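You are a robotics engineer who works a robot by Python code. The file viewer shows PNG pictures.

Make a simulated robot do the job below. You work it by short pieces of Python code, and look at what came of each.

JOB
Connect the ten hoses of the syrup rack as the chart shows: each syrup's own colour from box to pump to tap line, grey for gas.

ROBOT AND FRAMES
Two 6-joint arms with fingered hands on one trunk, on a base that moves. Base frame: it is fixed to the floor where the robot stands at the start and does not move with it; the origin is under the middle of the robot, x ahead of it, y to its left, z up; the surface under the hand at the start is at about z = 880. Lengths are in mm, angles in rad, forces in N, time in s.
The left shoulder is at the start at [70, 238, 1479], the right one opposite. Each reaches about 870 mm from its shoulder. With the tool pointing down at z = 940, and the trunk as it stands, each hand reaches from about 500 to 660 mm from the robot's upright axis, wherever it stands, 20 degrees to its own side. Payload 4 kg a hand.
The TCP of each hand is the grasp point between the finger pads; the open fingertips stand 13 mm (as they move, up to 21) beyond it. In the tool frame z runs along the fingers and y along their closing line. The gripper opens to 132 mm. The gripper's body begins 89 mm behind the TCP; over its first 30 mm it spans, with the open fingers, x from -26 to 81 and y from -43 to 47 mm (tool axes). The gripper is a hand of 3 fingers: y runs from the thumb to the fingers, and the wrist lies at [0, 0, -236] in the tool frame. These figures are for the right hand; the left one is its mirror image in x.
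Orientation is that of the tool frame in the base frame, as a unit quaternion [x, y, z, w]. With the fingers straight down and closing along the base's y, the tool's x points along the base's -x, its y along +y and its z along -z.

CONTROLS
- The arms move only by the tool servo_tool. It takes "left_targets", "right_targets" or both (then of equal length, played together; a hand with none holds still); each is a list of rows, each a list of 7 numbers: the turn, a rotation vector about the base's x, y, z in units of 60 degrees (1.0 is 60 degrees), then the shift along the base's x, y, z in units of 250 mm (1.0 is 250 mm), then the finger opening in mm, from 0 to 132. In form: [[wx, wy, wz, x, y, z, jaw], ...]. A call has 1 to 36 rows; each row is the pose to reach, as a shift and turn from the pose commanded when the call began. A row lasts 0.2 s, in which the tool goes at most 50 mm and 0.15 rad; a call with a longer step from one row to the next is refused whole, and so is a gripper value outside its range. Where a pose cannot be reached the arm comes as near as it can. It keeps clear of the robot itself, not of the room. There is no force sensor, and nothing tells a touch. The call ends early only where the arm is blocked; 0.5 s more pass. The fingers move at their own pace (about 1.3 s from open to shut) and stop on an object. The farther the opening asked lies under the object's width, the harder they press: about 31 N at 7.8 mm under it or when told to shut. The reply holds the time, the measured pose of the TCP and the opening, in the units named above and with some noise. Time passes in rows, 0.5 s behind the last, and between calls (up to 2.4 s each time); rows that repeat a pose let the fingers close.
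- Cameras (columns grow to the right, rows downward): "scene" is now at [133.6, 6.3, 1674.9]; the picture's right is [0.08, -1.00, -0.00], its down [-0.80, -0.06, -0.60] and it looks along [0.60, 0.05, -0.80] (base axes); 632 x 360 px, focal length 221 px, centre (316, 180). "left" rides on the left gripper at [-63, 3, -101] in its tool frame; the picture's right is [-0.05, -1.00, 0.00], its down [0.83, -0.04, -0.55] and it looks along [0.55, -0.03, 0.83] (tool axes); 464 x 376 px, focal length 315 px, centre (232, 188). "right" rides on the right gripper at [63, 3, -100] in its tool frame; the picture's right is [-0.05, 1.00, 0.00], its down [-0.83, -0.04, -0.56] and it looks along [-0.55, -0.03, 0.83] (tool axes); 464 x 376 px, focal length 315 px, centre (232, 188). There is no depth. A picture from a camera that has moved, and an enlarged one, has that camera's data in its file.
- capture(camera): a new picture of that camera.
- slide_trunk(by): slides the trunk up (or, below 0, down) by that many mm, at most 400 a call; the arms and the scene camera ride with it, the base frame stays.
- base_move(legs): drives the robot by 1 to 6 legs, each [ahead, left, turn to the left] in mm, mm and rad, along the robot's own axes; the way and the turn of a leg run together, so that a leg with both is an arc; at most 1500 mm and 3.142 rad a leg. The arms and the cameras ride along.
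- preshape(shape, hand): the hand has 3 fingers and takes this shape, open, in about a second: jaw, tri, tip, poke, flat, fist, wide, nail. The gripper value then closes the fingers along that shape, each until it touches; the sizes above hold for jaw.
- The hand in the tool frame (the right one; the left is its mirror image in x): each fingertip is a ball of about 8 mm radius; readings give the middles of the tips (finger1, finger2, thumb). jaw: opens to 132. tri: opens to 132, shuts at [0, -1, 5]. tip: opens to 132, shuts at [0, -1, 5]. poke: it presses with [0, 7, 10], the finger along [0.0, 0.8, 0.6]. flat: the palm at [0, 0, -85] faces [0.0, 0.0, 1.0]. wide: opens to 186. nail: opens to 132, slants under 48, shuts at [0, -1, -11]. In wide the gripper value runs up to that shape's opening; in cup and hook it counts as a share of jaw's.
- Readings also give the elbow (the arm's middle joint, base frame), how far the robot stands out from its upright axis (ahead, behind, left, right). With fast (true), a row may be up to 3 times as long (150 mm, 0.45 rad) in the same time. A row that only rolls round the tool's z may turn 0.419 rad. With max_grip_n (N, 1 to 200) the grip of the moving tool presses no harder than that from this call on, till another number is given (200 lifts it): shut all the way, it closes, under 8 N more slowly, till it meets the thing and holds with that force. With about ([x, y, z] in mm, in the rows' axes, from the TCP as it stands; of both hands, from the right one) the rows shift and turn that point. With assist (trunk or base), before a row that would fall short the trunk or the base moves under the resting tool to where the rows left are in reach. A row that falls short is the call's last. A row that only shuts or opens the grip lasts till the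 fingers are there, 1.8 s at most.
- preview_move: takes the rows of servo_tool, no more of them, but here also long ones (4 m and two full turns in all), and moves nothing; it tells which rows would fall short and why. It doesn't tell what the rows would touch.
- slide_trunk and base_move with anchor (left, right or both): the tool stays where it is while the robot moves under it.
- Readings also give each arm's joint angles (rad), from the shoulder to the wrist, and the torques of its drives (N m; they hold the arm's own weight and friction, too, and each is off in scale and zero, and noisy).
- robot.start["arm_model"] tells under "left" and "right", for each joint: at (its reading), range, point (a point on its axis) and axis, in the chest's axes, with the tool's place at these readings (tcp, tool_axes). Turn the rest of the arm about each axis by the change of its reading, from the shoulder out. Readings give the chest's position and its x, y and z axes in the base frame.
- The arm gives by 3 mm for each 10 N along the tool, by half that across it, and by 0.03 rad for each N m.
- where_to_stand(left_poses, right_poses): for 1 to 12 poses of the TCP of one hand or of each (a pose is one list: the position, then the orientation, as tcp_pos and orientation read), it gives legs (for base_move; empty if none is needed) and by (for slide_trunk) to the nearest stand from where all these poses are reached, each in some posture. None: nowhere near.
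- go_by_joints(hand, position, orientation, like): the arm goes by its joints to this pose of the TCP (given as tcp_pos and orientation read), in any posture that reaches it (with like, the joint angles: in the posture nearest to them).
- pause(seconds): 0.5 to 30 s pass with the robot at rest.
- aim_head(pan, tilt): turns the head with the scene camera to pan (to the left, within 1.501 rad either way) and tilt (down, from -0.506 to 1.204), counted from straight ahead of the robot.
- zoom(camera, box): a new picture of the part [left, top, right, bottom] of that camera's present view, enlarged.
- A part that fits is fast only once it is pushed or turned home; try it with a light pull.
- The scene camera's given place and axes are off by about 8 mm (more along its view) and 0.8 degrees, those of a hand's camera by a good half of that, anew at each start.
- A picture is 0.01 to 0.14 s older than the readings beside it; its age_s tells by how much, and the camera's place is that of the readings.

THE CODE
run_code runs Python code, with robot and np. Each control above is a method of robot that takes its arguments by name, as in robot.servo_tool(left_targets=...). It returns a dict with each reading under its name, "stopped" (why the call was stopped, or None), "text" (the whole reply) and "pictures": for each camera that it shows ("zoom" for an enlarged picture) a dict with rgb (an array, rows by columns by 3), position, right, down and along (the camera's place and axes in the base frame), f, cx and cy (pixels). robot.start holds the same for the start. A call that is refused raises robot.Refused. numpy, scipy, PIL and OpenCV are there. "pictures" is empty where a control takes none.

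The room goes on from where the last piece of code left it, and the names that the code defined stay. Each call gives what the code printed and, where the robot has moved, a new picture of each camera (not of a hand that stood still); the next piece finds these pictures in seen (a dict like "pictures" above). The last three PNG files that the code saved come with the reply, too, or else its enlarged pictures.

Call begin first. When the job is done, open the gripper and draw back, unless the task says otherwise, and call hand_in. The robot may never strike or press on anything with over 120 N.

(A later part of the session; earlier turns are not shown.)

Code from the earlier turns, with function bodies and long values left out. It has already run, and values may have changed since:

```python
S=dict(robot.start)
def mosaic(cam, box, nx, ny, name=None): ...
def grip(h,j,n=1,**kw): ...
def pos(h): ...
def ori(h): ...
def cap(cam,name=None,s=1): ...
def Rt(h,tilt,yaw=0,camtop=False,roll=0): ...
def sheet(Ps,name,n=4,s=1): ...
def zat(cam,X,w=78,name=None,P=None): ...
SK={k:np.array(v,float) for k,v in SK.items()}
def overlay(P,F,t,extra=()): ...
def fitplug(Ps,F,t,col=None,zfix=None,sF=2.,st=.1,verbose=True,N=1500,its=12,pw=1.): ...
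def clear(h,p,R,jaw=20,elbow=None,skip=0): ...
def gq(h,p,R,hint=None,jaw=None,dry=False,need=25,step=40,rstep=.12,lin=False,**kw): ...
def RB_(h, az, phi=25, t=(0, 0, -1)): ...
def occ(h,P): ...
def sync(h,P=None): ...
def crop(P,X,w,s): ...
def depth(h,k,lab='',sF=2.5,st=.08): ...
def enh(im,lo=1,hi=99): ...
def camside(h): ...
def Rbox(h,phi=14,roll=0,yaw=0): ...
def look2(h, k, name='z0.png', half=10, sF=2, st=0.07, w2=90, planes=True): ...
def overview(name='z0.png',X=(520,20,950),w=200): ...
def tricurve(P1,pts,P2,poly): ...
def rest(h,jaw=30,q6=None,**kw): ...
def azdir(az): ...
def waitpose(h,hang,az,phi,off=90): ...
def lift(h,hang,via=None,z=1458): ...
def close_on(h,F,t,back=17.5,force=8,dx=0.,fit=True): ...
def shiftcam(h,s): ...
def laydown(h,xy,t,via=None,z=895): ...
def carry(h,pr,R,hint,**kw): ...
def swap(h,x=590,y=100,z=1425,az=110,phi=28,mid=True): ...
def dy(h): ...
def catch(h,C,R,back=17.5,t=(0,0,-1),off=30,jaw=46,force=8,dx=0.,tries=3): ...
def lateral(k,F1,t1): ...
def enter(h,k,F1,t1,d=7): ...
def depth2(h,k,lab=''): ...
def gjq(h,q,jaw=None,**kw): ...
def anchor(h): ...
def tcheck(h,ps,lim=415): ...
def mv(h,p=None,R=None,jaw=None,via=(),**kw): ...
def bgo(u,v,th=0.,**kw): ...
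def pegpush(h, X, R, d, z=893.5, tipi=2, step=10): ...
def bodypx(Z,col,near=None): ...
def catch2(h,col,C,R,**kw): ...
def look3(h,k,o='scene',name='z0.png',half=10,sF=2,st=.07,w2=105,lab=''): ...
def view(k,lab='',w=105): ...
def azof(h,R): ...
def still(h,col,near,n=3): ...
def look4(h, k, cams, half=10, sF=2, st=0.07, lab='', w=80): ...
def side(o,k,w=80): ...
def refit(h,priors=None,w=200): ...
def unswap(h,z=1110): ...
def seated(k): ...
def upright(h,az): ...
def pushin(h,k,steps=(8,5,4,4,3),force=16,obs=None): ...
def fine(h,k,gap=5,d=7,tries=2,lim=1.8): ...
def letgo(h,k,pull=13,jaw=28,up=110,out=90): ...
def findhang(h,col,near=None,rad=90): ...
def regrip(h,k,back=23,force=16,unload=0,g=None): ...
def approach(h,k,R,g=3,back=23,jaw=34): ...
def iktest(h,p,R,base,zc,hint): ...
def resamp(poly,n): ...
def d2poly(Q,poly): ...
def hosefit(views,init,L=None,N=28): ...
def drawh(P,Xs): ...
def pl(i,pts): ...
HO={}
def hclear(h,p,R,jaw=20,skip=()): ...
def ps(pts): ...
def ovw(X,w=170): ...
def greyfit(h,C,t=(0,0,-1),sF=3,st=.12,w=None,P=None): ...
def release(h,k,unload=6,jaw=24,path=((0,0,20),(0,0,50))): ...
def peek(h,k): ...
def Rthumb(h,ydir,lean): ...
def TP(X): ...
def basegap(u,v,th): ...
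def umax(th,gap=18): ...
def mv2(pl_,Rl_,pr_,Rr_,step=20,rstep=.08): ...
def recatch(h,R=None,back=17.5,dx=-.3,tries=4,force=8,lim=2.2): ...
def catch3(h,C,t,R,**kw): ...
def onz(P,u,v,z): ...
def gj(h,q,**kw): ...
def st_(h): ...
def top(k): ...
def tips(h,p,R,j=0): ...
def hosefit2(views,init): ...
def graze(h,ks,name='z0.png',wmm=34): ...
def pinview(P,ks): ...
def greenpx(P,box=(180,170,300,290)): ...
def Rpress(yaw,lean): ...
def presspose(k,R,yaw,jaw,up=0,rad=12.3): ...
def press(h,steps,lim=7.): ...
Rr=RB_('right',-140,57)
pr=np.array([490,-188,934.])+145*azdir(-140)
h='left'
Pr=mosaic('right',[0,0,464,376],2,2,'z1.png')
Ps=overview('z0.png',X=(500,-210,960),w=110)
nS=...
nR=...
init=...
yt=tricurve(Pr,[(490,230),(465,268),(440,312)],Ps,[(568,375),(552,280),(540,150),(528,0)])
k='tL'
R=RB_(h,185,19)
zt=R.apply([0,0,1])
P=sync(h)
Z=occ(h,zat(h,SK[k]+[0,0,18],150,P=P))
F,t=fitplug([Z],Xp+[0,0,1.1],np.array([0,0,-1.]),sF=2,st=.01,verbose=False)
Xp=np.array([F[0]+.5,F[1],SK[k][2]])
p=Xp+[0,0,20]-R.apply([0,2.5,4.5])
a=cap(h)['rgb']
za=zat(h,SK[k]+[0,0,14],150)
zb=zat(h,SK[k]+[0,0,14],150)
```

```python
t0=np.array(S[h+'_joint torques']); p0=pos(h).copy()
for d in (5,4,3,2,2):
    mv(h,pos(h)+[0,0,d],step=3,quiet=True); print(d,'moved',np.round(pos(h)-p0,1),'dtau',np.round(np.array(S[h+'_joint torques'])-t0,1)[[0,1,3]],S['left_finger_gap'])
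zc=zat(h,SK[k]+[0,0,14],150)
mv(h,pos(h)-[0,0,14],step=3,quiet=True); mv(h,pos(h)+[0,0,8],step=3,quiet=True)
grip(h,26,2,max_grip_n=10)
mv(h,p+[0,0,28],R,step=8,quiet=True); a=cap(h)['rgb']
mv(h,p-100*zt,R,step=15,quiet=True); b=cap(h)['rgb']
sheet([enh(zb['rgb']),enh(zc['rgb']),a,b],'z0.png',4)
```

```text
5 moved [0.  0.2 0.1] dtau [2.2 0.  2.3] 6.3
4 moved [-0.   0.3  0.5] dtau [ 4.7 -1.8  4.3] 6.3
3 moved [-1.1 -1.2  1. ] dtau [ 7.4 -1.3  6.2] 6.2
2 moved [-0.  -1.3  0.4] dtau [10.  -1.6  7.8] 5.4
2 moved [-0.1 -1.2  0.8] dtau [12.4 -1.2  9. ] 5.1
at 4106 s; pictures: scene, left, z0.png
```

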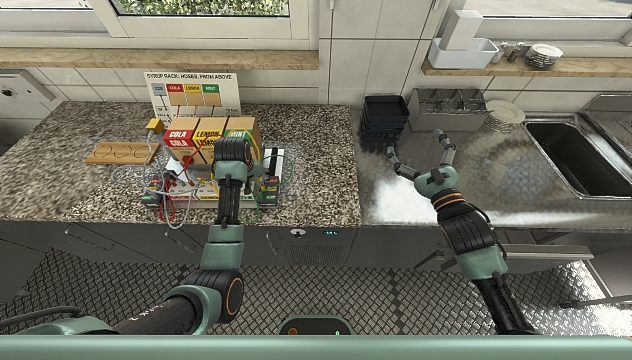

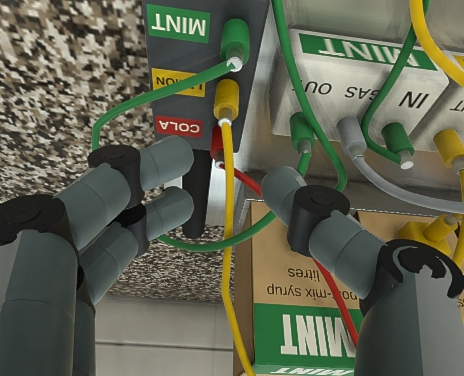

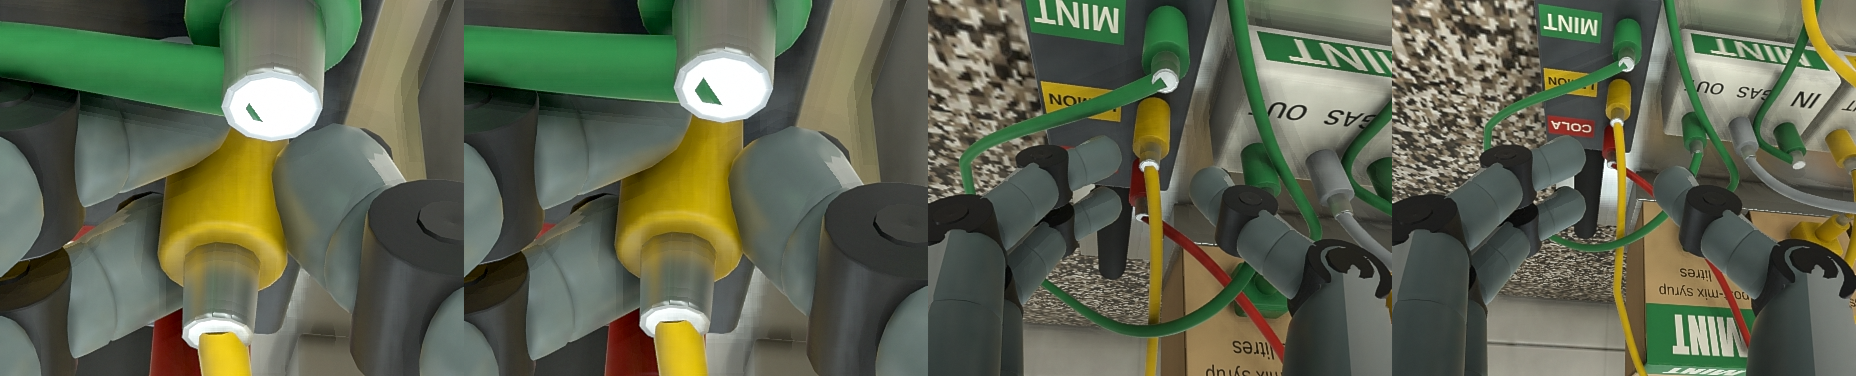

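```python
mv(h,[400,-150,1110],RB_(h,180,30),step=20,quiet=True)
R=Rt(h,33,0,True)
for q6 in (1.57,):
    gq(h,[440,-120,1230],R,hint=[.3,0,0,2,0,-1.6,q6],dry=True,jaw=120)
print({k_:SK[k_] for k_ in SK if k_[0]=='b'})
```

```text
left q1 [ 0.414  0.196  0.     2.076  0.207 -1.905  1.67 ] rows 30 clear (142.2, 'f_tM', 0) hands 354.7 min [ 402.213 -146.33  1113.363] max [ 440. -120. 1230.]
{'bC': array([593. , 132.3, 968.6]), 'bL': array([594. ,  18.3, 968.6]), 'bM': array([595.09 , -95.591, 968.6  ]), 'bG': array([ 657.5,  239.5, 1078.8])}
at 4107 s; pictures: scene, left
```

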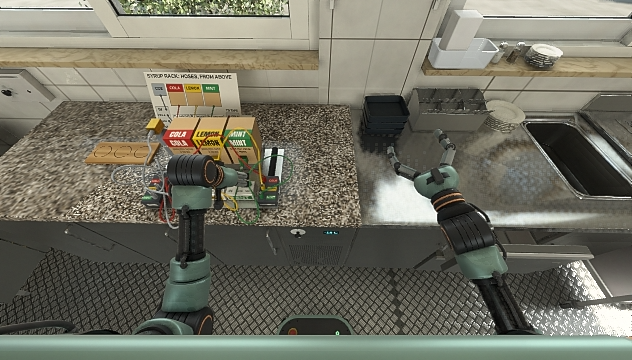

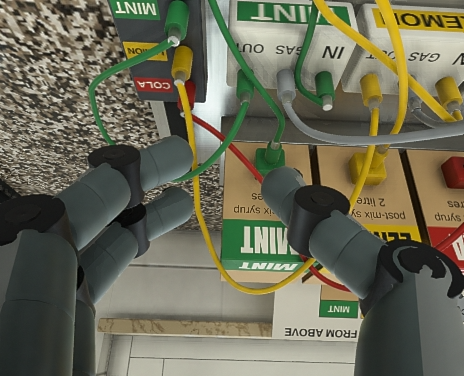

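```python
gq(h,[440,-120,1230],R,hint=[.4,.2,0,2,0.2,-1.9,1.67],jaw=120)
bgo(-30,-300,0)
mv(h,[598,-45,1190],R,step=20,quiet=True)
graze(h,['bM','bL'],wmm=50)
print(S['left_joint angles'],clear(h,pos(h),ori(h),120),hclear(h,pos(h),ori(h),120))
for v_ in (60,130,200,260): print(v_,hclear(h,[600,v_,1200],R,120),clear(h,[600,v_,1200],R,120))
```

```text
left [ 441.199 -120.505 1229.9  ] q [ 0.417  0.194  0.     2.08   0.209 -1.916  1.676] gap 117.5
base [ -34.841 -301.168    0.004] 
camera [ 598.979  -43.46  1313.175]
[0.48, 0.058, 0.0, 1.817, 0.063, -1.719, 1.587] (95.3, 'boxes', 1) {}
60 {} (102.2, 'boxes', 1)
130 {} (102.9, 'boxes', 1)
200 {} (104.5, 'co2', 1)
260 {} (107.0, 'co2', 8)
at 4118 s; pictures: scene, right, left, z0.png
```

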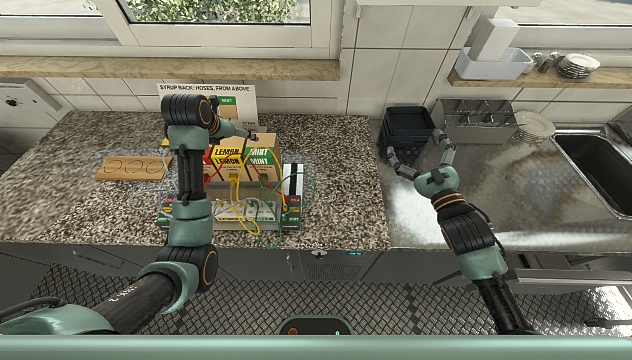

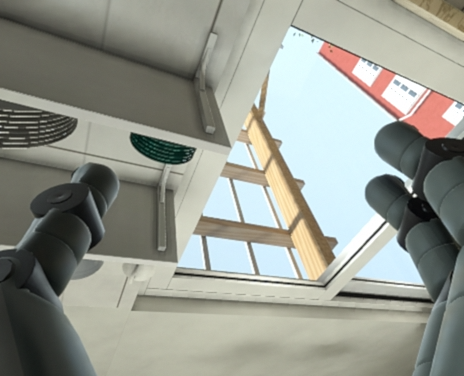

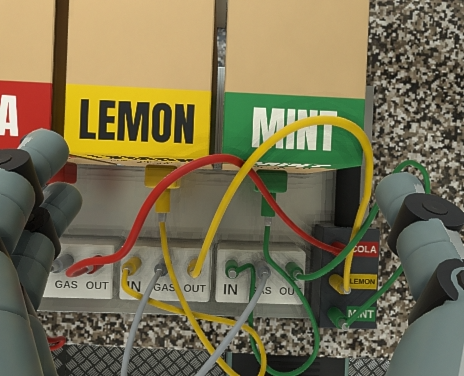

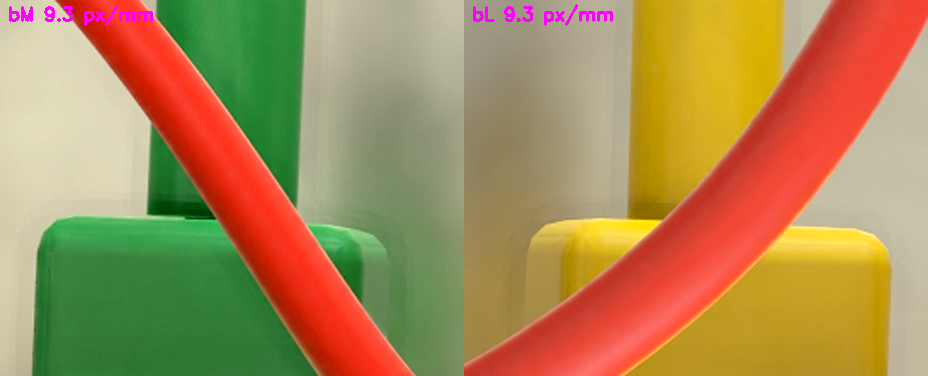

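```python
mv(h,[590,-45,1215],R,step=20,quiet=True)
bgo(-33,-100,0)
mv(h,[590,135,1205],R,step=20,quiet=True)
graze(h,['bC'],'z0.png',wmm=50)
mv(h,[655,235,1205],R,step=20,quiet=True)
graze(h,['bG'],'z1.png',wmm=50)
```

```text
base [ -28.755 -100.238   -0.003] 
camera [ 592.716  134.791 1326.356]
camera [ 658.548  237.865 1325.816]
at 4124 s; pictures: scene, right, left, z0.png, z1.png
```

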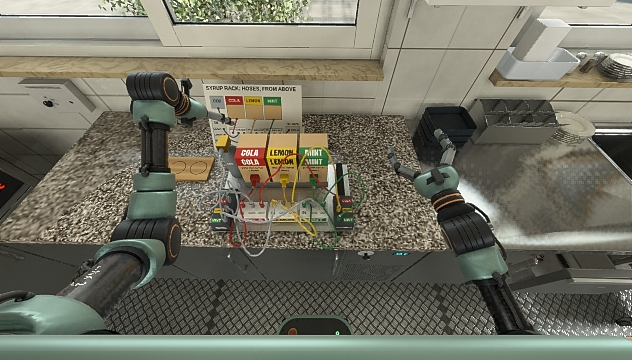

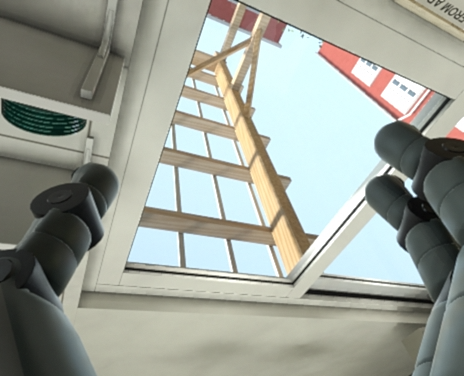

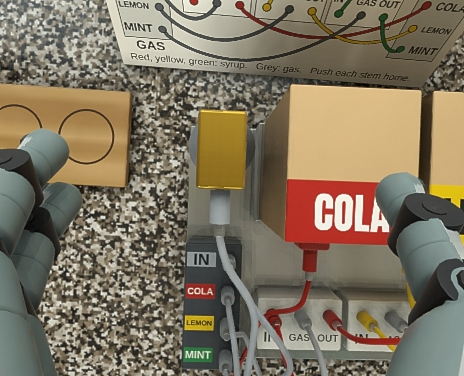

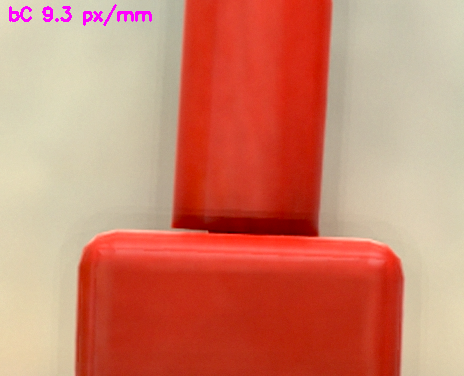

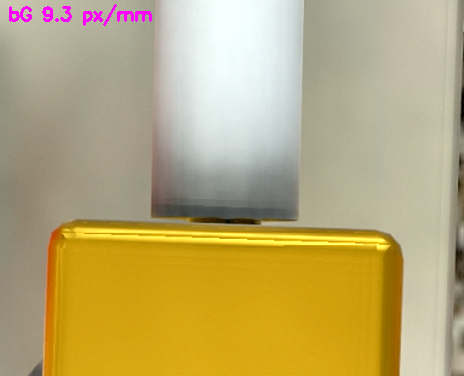

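```python
gq(h,[690,170,1235],Rt(h,65,0,True),lin=True)
P=mosaic('left',[40,0,424,300],2,2,'z0.png')
```

```text
left [ 689.53   169.039 1234.9  ] q [ 0.403  0.101  0.     1.731  0.091 -1.     1.59 ] gap 117.5
at 4125 s; pictures: scene, left, z0.png
```

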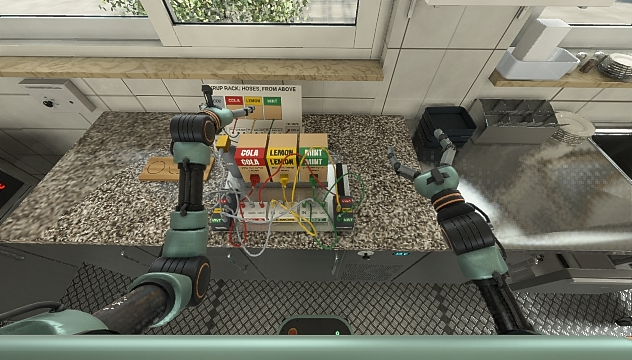

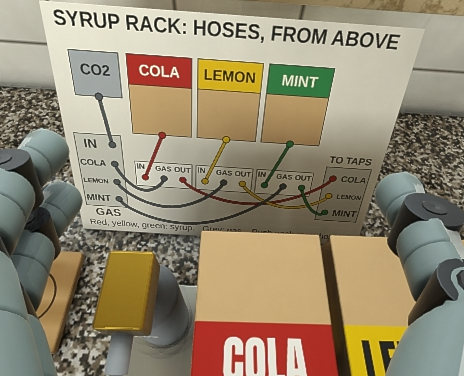

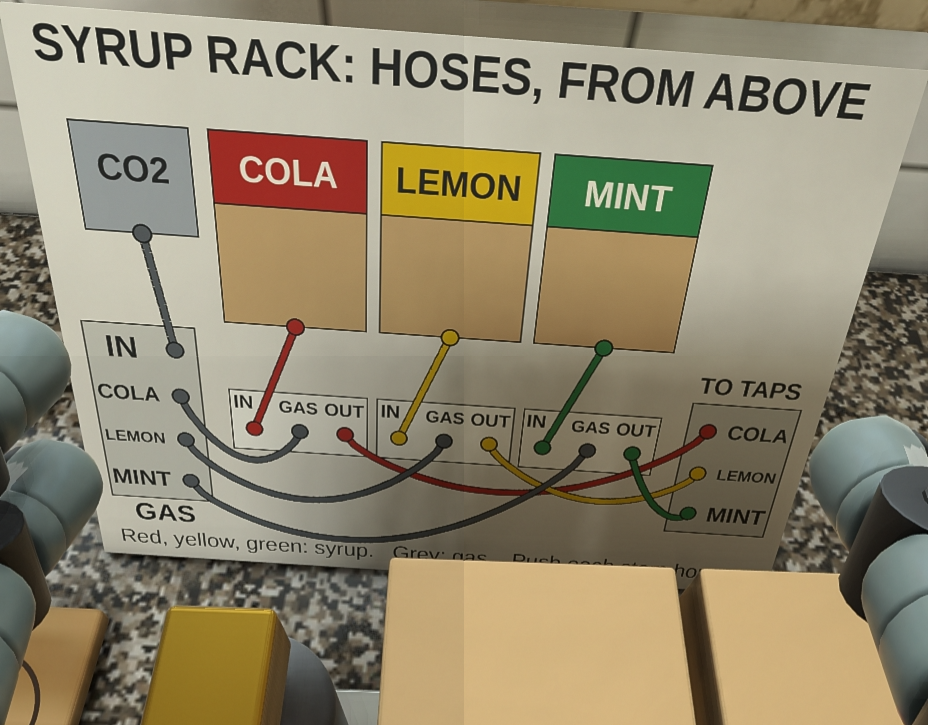

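```python
gq(h,[560,190,1260],Rt(h,65,0,True),lin=True)
bgo(-170,-140,0)
rest('left',jaw=132)
gq('right',[330,-380,1120],RB_('right',-140,45),hint=[0,.3,0,2,.8,-1.2,-2.3],lin=True,jaw=120)
gq('right',pr+[0,0,40],Rr,lin=True); mv('right',pr,Rr,step=15,quiet=True)
graze('right',['tM','tL','tC'],'z0.png',wmm=36)
R2=RB_('right',-168,57); p2=np.array([290,-165,939.])
gq('right',p2,R2,lin=True)
graze('right',['Mout','Mgas','Min','Lout'],'z1.png',wmm=44)
```

```text
left [ 558.419  190.769 1260.8  ] q [ 0.079  0.361  0.     2.248  0.19  -1.166  1.82 ] gap 117.5
base [-170.79  -138.63     0.007] 
left [ 351.714  115.904 1275.8  ] q [-0.363  0.476  0.     2.318 -0.052 -0.307  1.674] gap 131.1
right [ 332.044 -379.696 1120.1  ] q [-0.091  0.614  0.     2.082  0.948 -1.168 -1.976] gap 119.2
right [ 375.43  -281.083  972.8  ] q [-0.054  0.094  0.     1.555  0.922 -0.824 -2.632] gap 119.2
camera [ 287.877 -358.847  933.429]
Traceback (most recent call last):
  File "code528", line 8, in <module>
    gq('right',p2,R2,lin=True)
    ~~^^^^^^^^^^^^^^^^^^^^^^^^
  File "code31", line 35, in gq
    if e>1: raise Short('no ik %s %.1f'%(q1,e))
            ^^^^^^^^^^^^^^^^^^^^^^^^^^^^^^^^^^^
Short: no ik [-0.378 -0.401  0.     1.586  0.57  -0.33  -2.623] 26.2
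at 4137 s; pictures: scene, right, left, z0.png
```

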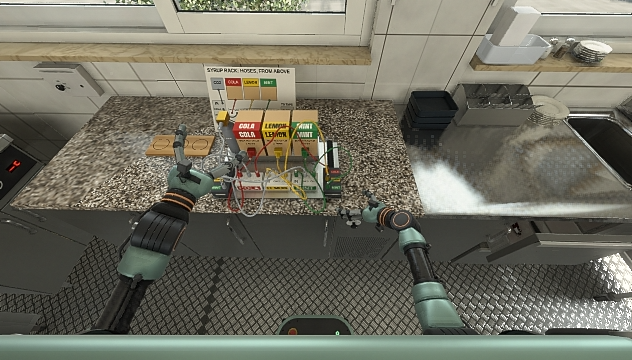

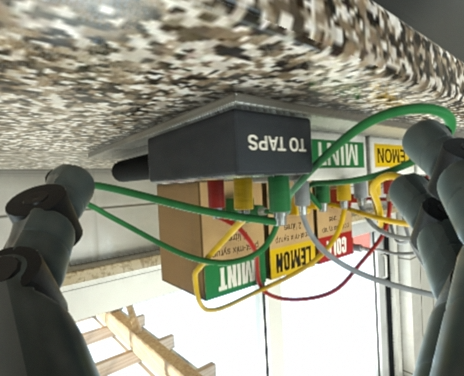

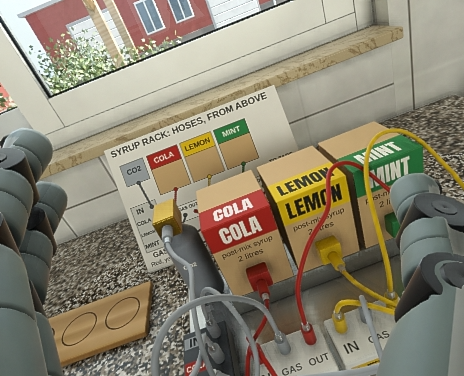

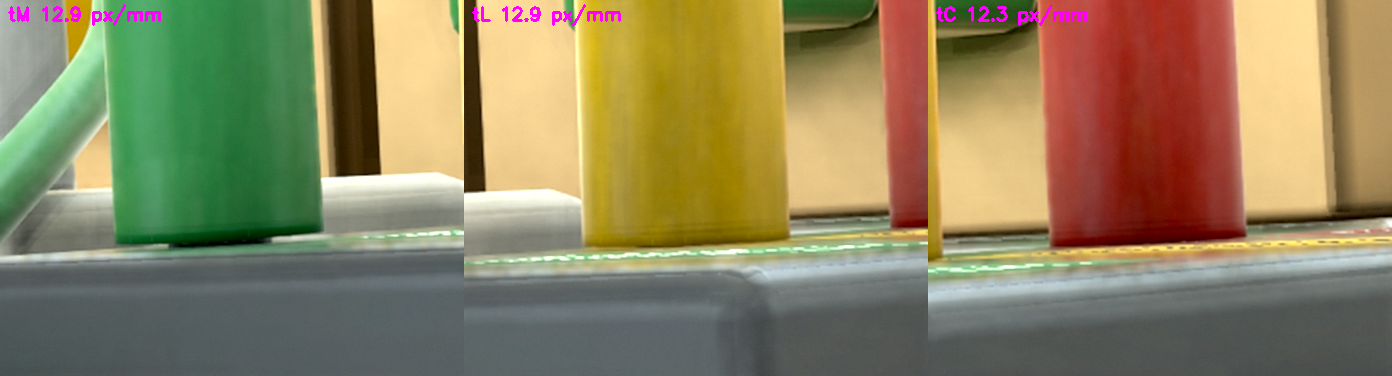

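```python
mv('right',[290,-260,939],RB_('right',-155,57),step=20,quiet=True)
bgo(-175,-10,0); print(pos('right'))
R2=RB_('right',-170,57); p2=np.array([285,-160,939.])
gq('right',p2,R2,lin=True)
graze('right',['Mout','Mgas','Min','Lout'],'z1.png',wmm=44)
```

```text
base [-176.251   -8.871   -0.001] 
[ 287.883 -134.715  939.6  ]
right [ 285.272 -157.698  940.   ] q [-0.421 -0.183  0.     1.749  0.361 -0.393 -2.201] gap 119.2
camera [ 166.711 -182.309  938.33 ]
at 4142 s; pictures: scene, right, left, z1.png
```

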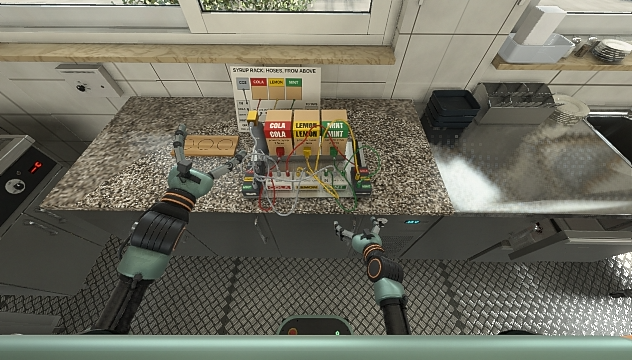

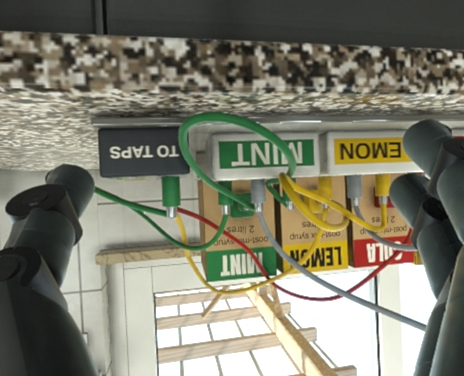

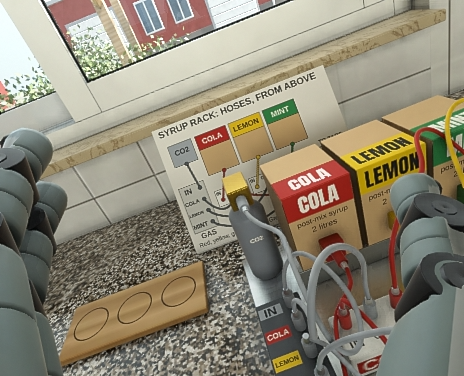

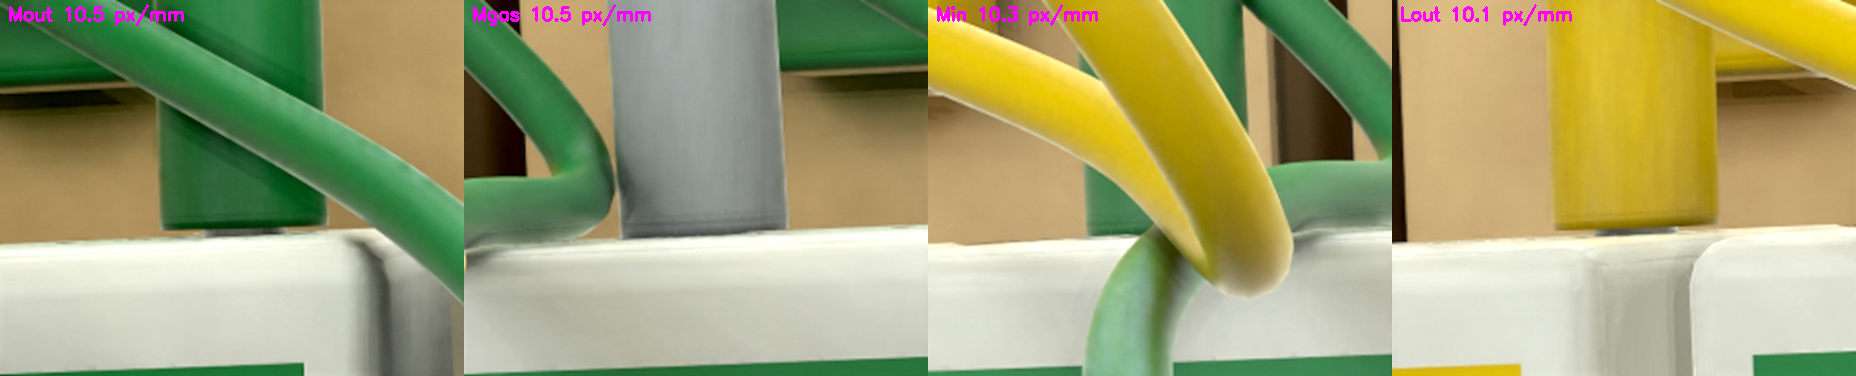

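```python
mv('right',[285,-230,1060],RB_('right',-160,50),step=25,quiet=True); rest('right',jaw=100)
grip('left',30,1,max_grip_n=10)
bgo(-130,-345,0)
h='left'
def hover(h,k,az,lean,zc=22,ups=(110,55,24),off=(-.8,-1.5,0),jaw=26):
    R=RB_(h,az,lean); Xp=SK[k]+off; p=Xp+[0,0,zc]-R.apply([0,2.5,4.5]); zt=R.apply([0,0,1]); ims=[]
    for i,u_ in enumerate(ups):
        q_=p+[0,0,24]-(u_-24)*zt
        if i==0: gq(h,q_,R,jaw=jaw,lin=True)
        else: mv(h,q_,R,step=12,quiet=True)
        ims.append(cap(h)['rgb'])
    P=sync(h); Z=occ(h,zat(h,SK[k]+[0,0,18],150,P=P))
    F,t=fitplug([Z],Xp+[0,0,.6],np.array([0,0,-1.]),sF=2,st=.01,verbose=False); print(k,F-SK[k],round(fitplug.score,1))
    sheet(ims+[overlay(Z,F,t)],'z0.png',4); Xp=np.array([F[0],F[1],SK[k][2]]); hover.R=R; hover.Xp=Xp; hover.p=Xp+[0,0,zc]-R.apply([0,2.5,4.5]); hover.ups=ups
def repress(h,k,steps=(3,3,3,3,2),lim=9.):
    R,p=hover.R,hover.p
    mv(h,p,R,step=6,quiet=True); a=cap(h)['rgb']
    print('tips rel plug',(pos(h)+ori(h).apply(S[h+'_fingertips'])-hover.Xp).round(1).tolist())
    grip(h,0,4,max_grip_n=14); print(S[h+'_finger_gap'],S[h+'_fingertips'])
    za=zat(h,SK[k]+[0,0,14],150); z0=pos(h)[2]
    if abs(dy(h))<6: press(h,steps,lim=lim)
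    else: print('poor grip')
    zb=zat(h,SK[k]+[0,0,14],150)
    mv(h,pos(h)+[0,0,max(0,z0-pos(h)[2]-6)],step=3,quiet=True); grip(h,26,2,max_grip_n=10)
    mv(h,p+[0,0,24],R,step=8,quiet=True)
    sheet([a,enh(za['rgb']),enh(zb['rgb']),cap(h)['rgb']],'z0.png',4)
def leave(h):
    R,p=hover.R,hover.p; zt=R.apply([0,0,1]); ims=[]
    for u_ in hover.ups[::-1][1:]:
        mv(h,p+[0,0,24]-(u_-24)*zt,R,step=12,quiet=True); ims.append(cap(h)['rgb'])
    return ims
for k_,az,ph in (('tM',120,16),('Mout',135,16),('Mout',150,16),('Lout',100,14),('Lout',80,14),('Lout',120,14)):
    R=RB_('left',az,ph); p=SK[k_]+[0,0,25]-R.apply([0,2.5,4.5]); print(k_,az,hclear('left',p,R,24),clear('left',p,R,24),hclear('left',p+[0,0,50],R,24))
gq(h,[400,-130,1090],RB_(h,125,25),hint=[.3,0,0,1.7,.3,-1.7,-2.4],jaw=26)
hover(h,'tM',120,16,zc=22)
```

```text
right [ 348.286 -268.757 1271.1  ] q [-0.365  0.489  0.     2.307 -0.047 -0.295 -1.52 ] gap 99.4
base [-137.221 -353.462    0.   ] 
tM 120 {'yT': (14, 9, [490, -188, 966]), 'nB': (18, 8, [467, -155, 934]), 'n2': (7, 1, [457, -201, 960])} (4.2, 'p_tM', 1) {}
Mout 135 {'yT': (17, 3, [496, -187, 970]), 'gM': (-3, 17, [451, -46, 1042]), 'nB': (-6, 8, [517, -112, 957]), 'n2': (12, 1, [504, -132, 971])} (4.6, 'p_Mout', 8) {'n2': (11, 1, [519, -148, 999])}
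Mout 150 {'yT': (12, 3, [499, -187, 973]), 'gM': (1, 9, [504, -95, 974]), 'nB': (-9, 8, [517, -112, 957]), 'n2': (12, 1, [504, -132, 971])} (0.7, 'f_Mgas', 9) {'gM': (22, 8, [499, -90, 991]), 'n2': (7, 1, [519, -148, 999])}
Lout 100 {'rT': (2, 13, [545, 33, 1079]), 'yL': (-8, 2, [471, -12, 970]), 'yT': (12, 1, [504, -16, 971]), 'gL': (18, 6, [465, 32, 1005]), 'gM': (9, 6, [436, 7, 1024])} (3.3, 'p_Lout', 1) {'rT': (-2, 11, [551, 21, 1088]), 'yL': (24, 0, [482, -6, 971]), 'yT': (3, 8, [523, -26, 1010]), 'gL': (23, 0, [485, 25, 996]), 'gM': (0, 5, [439, -34, 1048])}
Lout 80 {'rT': (-16, 17, [528, 71, 1045]), 'yL': (-8, 2, [479, 7, 968]), 'yT': (11, 11, [542, -32, 1032]), 'gL': (3, 4, [461, 32, 1005]), 'gM': (7, 4, [439, 18, 1015])} (3.1, 'p_Lout', 0) {'rT': (6, 11, [556, 16, 1092]), 'yL': (24, 0, [488, -3, 970]), 'yT': (-4, 8, [523, -26, 1010]), 'gL': (17, 0, [485, 25, 996]), 'gM': (8, 5, [431, -14, 1044])}
Lout 120 {'rT': (10, 13, [544, 36, 1077]), 'yL': (-9, 2, [465, -16, 970]), 'yT': (12, 1, [504, -16, 971]), 'gL': (17, 9, [504, 20, 971]), 'gM': (4, 6, [434, -1, 1032])} (4.2, 'p_Lout', 1) {'rT': (3, 11, [548, 27, 1084]), 'yL': (24, 0, [478, -8, 971]), 'yT': (10, 8, [521, -26, 1006]), 'gM': (-3, 4, [439, -34, 1048])}
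left [ 399.213 -128.517 1088.4  ] q [ 0.258  0.251  0.     1.805  0.621 -1.758 -2.347] gap 26.0
left [ 438.378 -166.668 1061.1  ] q [ 0.443  0.01   0.     1.52   0.251 -1.822 -2.548] gap 26.0
tM [-1.098 -1.321  1.169] 33.1
at 4164 s; pictures: scene, right, left, z0.png
```

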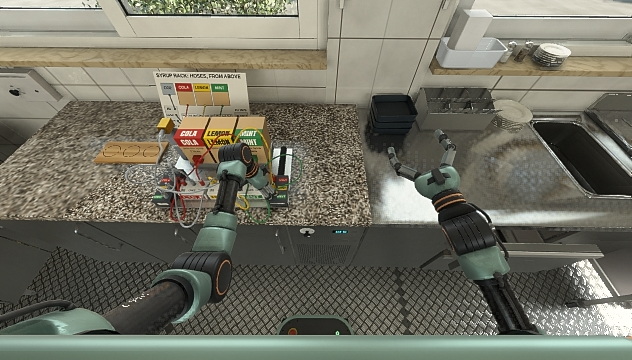

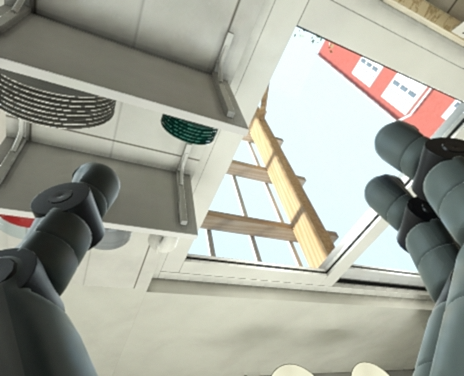

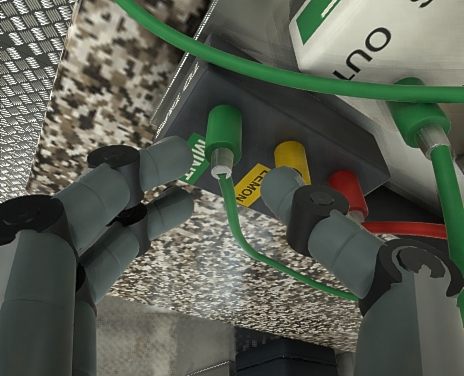

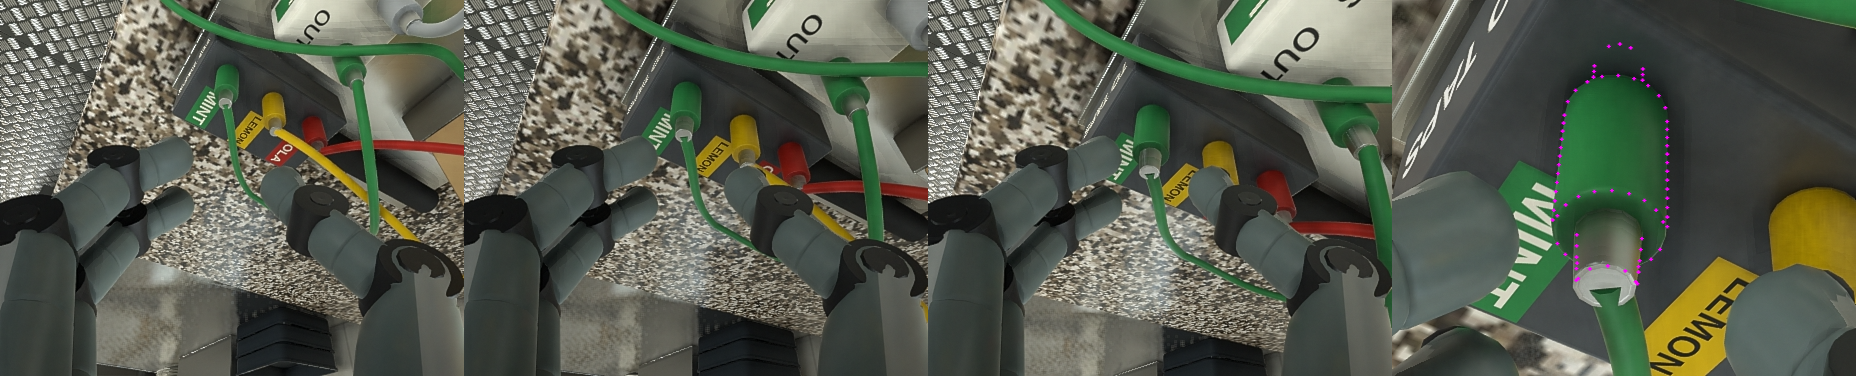

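```python
print(pos('left'), pos('right'))
```

```text
[ 450.366 -187.907  976.801] [ 396.686 -607.609 1271.7  ]
at 4164 s; pictures: none, as the robot has not moved
```

```python
repress('left','tM')
```

```text
tips rel plug [[-22.3, 1.6, 20.1], [-10.6, -18.9, 26.2], [20.8, 13.3, 25.6]]
7.2 [[-12.4, 10.0, 4.6], [12.0, 12.3, 5.5], [0.1, -11.3, 3.7]]
cmd 3 moved [ 0.7  0.9 -2.2] dtau [-0.7  0.1 -1.2] [0.1, -11.3, 3.7]
cmd 6 moved [-0.4 -0.1 -2. ] dtau [-3.   0.2 -2.9] [-0.1, -11.2, 3.0]
cmd 9 moved [-0.2 -0.1 -2.6] dtau [-4.8  0.4 -3.8] [-0.1, -11.2, 3.0]
cmd 12 moved [ 0.9  0.1 -3.6] dtau [-6.5  0.3 -4.7] [0.2, -9.8, 3.0]
cmd 14 moved [ 2.4 -0.5 -4.7] dtau [-6.9  0.6 -5.2] [0.2, -9.8, 3.0]
at 4174 s; pictures: scene, z0.png
```

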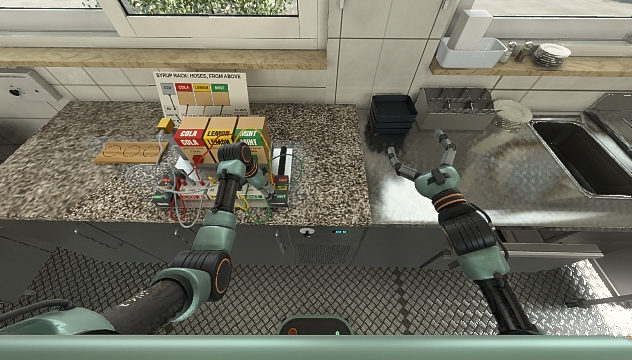

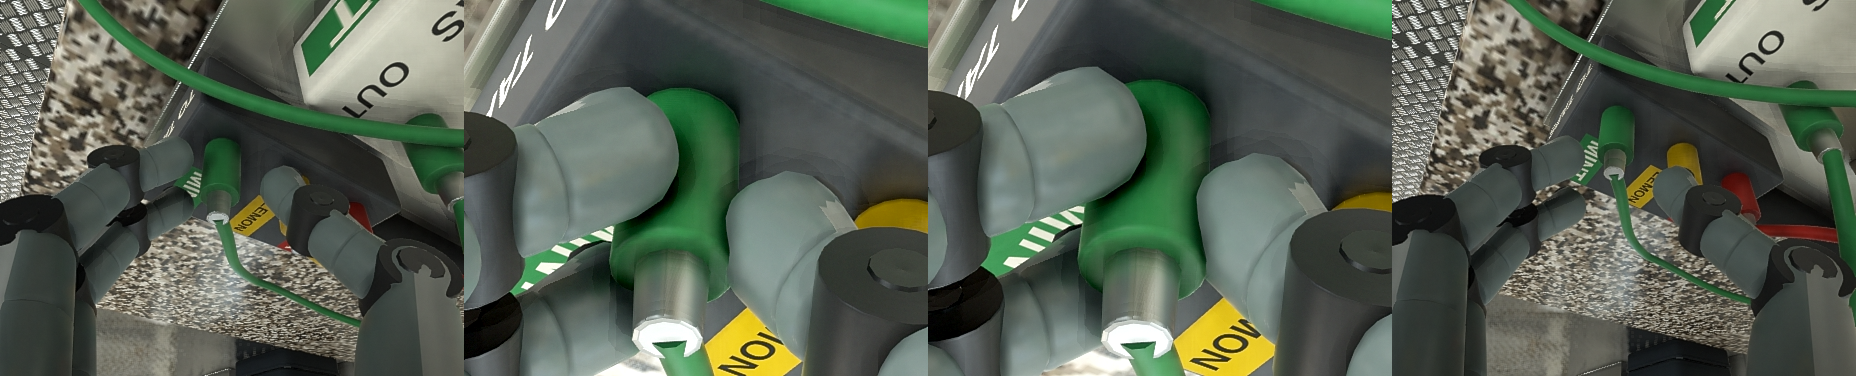

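```python
ims=leave('left')
print(pos('left'))
hover('left','Mout',135,16,zc=25)
print(pos('left'),S['left_joint angles'])
```

```text
[ 438.97  -167.375 1061.4  ]
left [ 488.413 -111.538 1069.3  ] q [ 0.56   0.117  0.     1.353  0.307 -1.717 -2.335] gap 26.9
Mout [-0.628 -0.915  1.635] 25.9
[ 503.934 -129.891  986.592] [0.576, 0.061, 0.0, 1.066, 0.253, -1.449, -2.395]
at 4179 s; pictures: scene, left, z0.png
```

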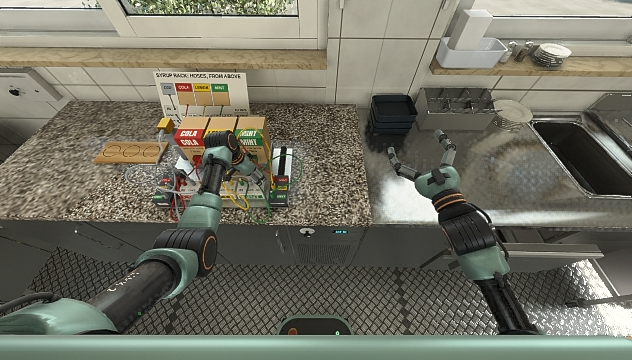

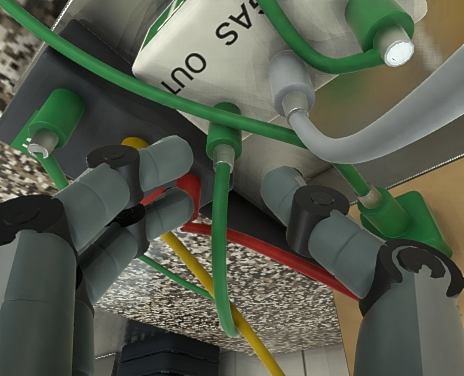

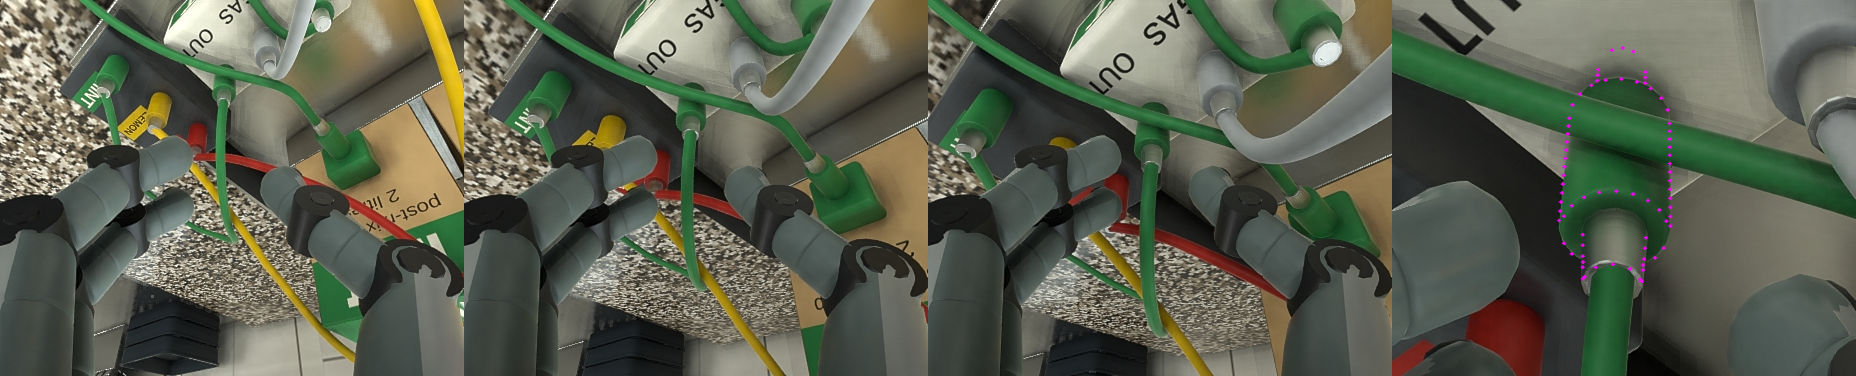

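```python
h='left'
mv(h,hover.p+[0,0,1],hover.R,step=6,quiet=True); a=cap(h)['rgb']
print('tips rel plug',(pos(h)+ori(h).apply(S[h+'_fingertips'])-hover.Xp).round(1).tolist())
za=zat(h,SK['Mout']+[0,0,14],200)
sheet([a,enh(za['rgb'])],'z0.png',2)
```

```text
tips rel plug [[-21.3, -4.8, 22.9], [-4.6, -21.5, 29.6], [17.0, 17.6, 25.8]]
at 4181 s; pictures: scene, left, z0.png
```

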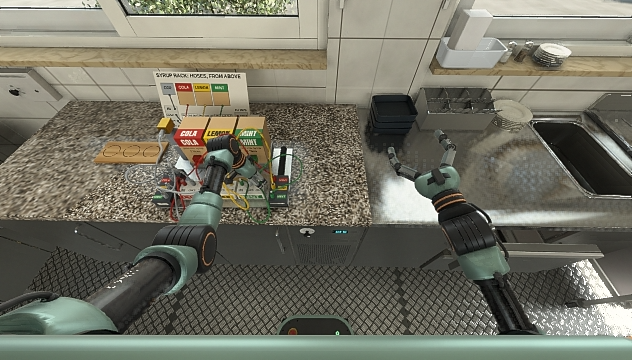

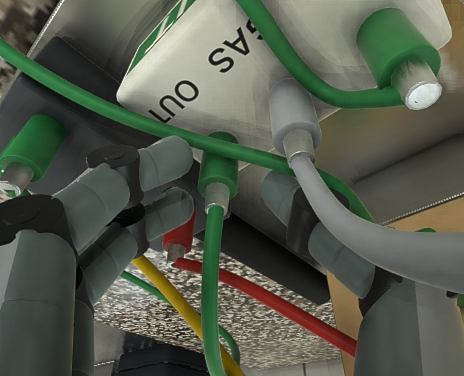

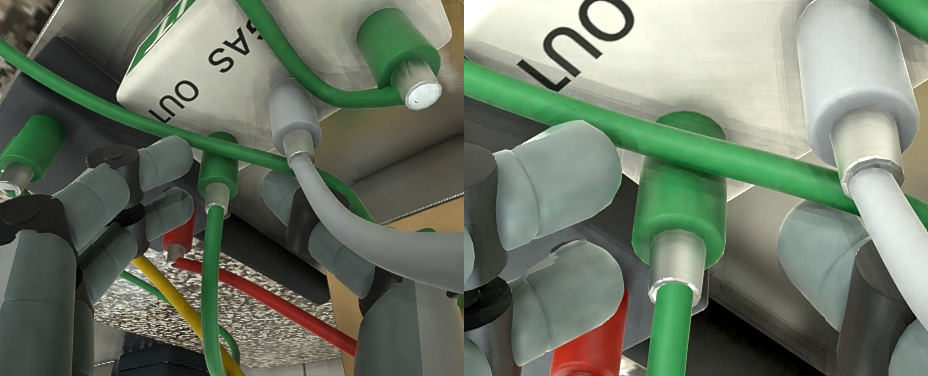

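```python
hover.p=hover.p+[0,0,0]
repress('left','Mout')
```

```text
tips rel plug [[-20.3, -5.6, 21.7], [-3.5, -22.2, 28.3], [17.8, 17.1, 25.0]]
5.7 [[-12.2, 13.7, 6.3], [12.2, 11.0, 5.0], [0.1, -12.5, 4.3]]
cmd 3 moved [ 2.3  0.9 -1.2] dtau [-2.7 -0.7 -1.4] [-0.1, -9.3, 3.8]
cmd 6 moved [ 2.   1.1 -1.5] dtau [-4.7  0.5 -2.6] [-0.1, -9.3, 3.8]
cmd 9 moved [ 1.5  0.8 -2.9] dtau [-5.8 -0.9 -3.3] [-0.1, -9.3, 3.8]
cmd 12 moved [ 1.8  0.9 -3.4] dtau [-7.4 -1.4 -4.1] [-0.1, -9.3, 3.8]
cmd 14 moved [ 2.7  2.8 -4.9] dtau [-8.9 -0.8 -5.1] [0.0, -10.4, 3.4]
at 4189 s; pictures: scene, left, z0.png
```

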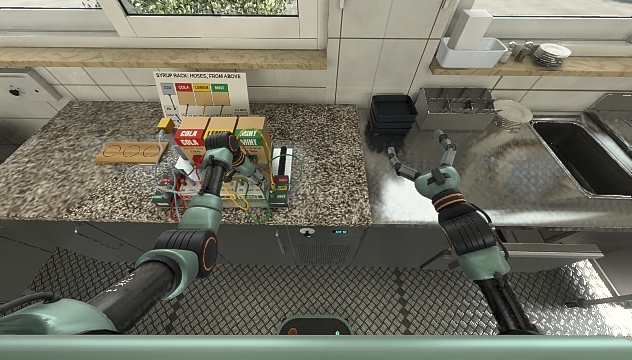

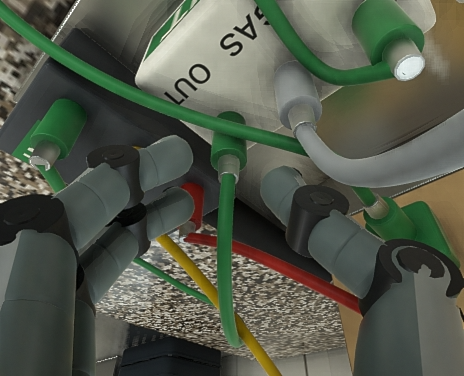

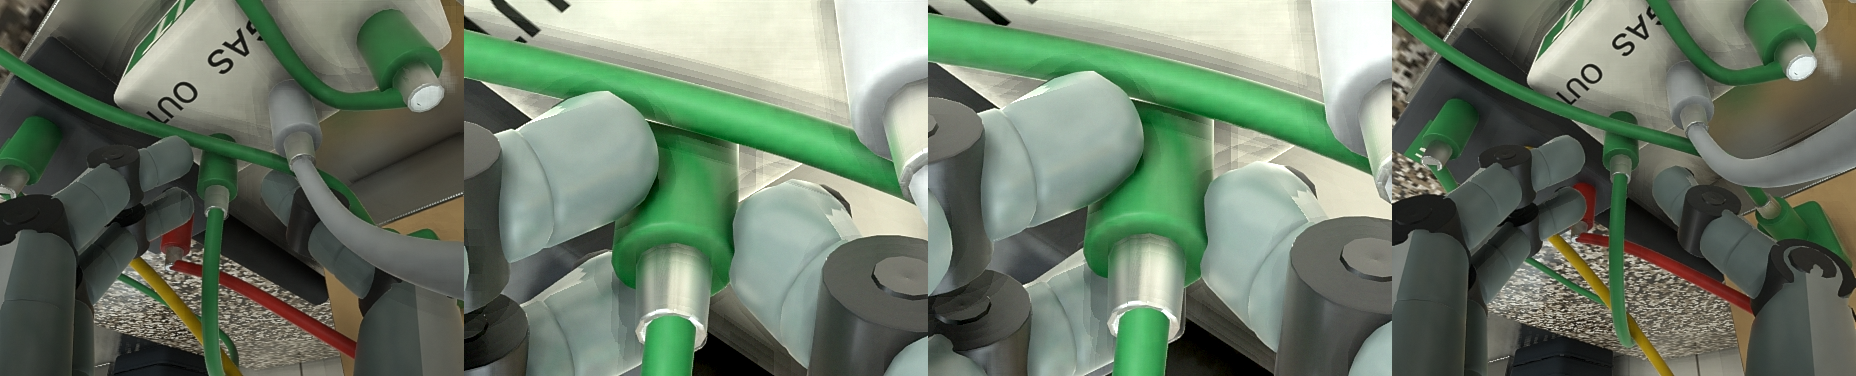

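```python
h='left'
ims=leave(h)
mv(h,[440,-105,1110],hover.R,quiet=True); ims.append(cap(h)['rgb'])
sheet(ims,'z0.png',3)
print(pos(h))
```

```text
[ 441.427 -105.133 1107.8  ]
at 4192 s; pictures: scene, left, z0.png
```

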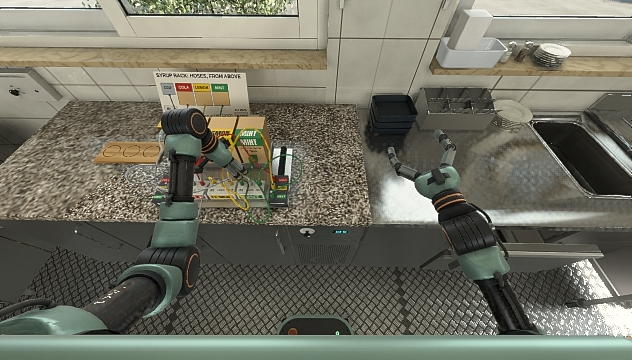

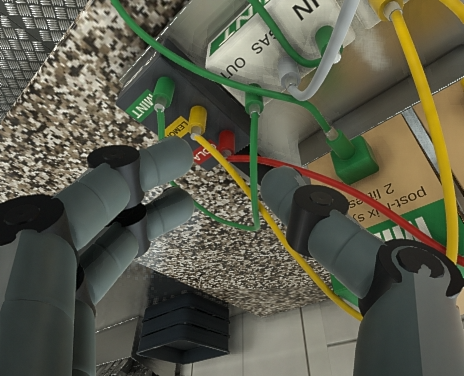

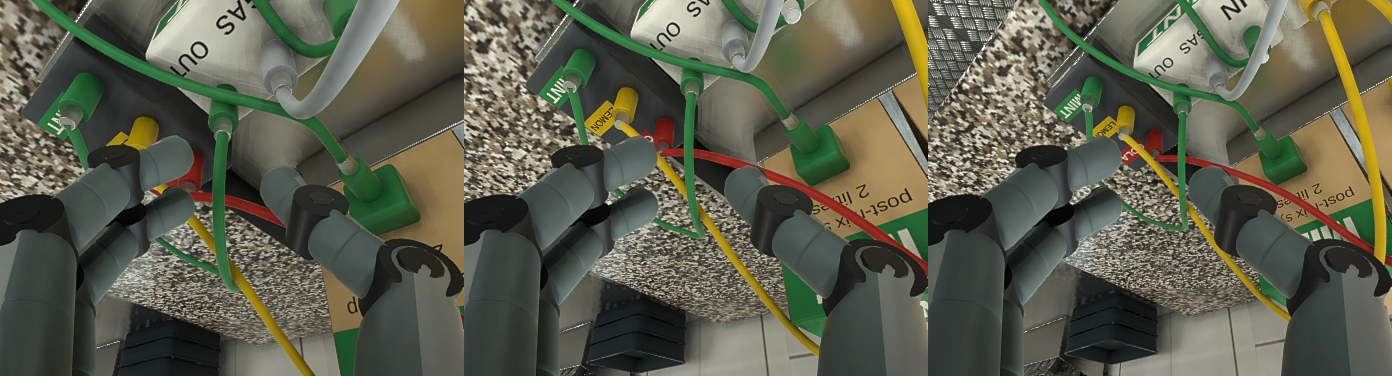

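```python
mv('left',[370,-105,1130],hover.R,quiet=True)
rest('left')
bgo(-170,-140)
print(pr,Rr.as_quat())
gq('right',[330,-380,1120],RB_('right',-140,45),hint=[0,.3,0,2,.8,-1.2,-2.3],lin=True,jaw=120)
gq('right',pr+[0,0,40],Rr,lin=True)
mv('right',pr,Rr)
graze('right',['tM','tL','tC','Mout'],'z0.png')
```

```text
left [ 399.505 -101.194 1275.   ] q [-0.349  0.457  0.     2.299  0.003 -0.293 -1.593] gap 29.5
base [-164.559 -140.175   -0.007] 
[ 378.924 -281.204  934.   ] [-0.301  0.826  0.163  0.448]
right [ 330.514 -374.271 1120.2  ] q [-0.117  0.611  0.     2.112  0.946 -1.161 -1.977] gap 118.8
right [ 381.053 -283.844  975.3  ] q [-0.063  0.093  0.     1.574  0.906 -0.831 -2.616] gap 118.8
right [ 379.705 -282.808  933.   ] q [-0.044  0.079  0.     1.417  1.016 -0.754 -2.791] gap 118.8
camera [ 286.956 -360.667  931.93 ]
at 4204 s; pictures: scene, right, left, z0.png
```

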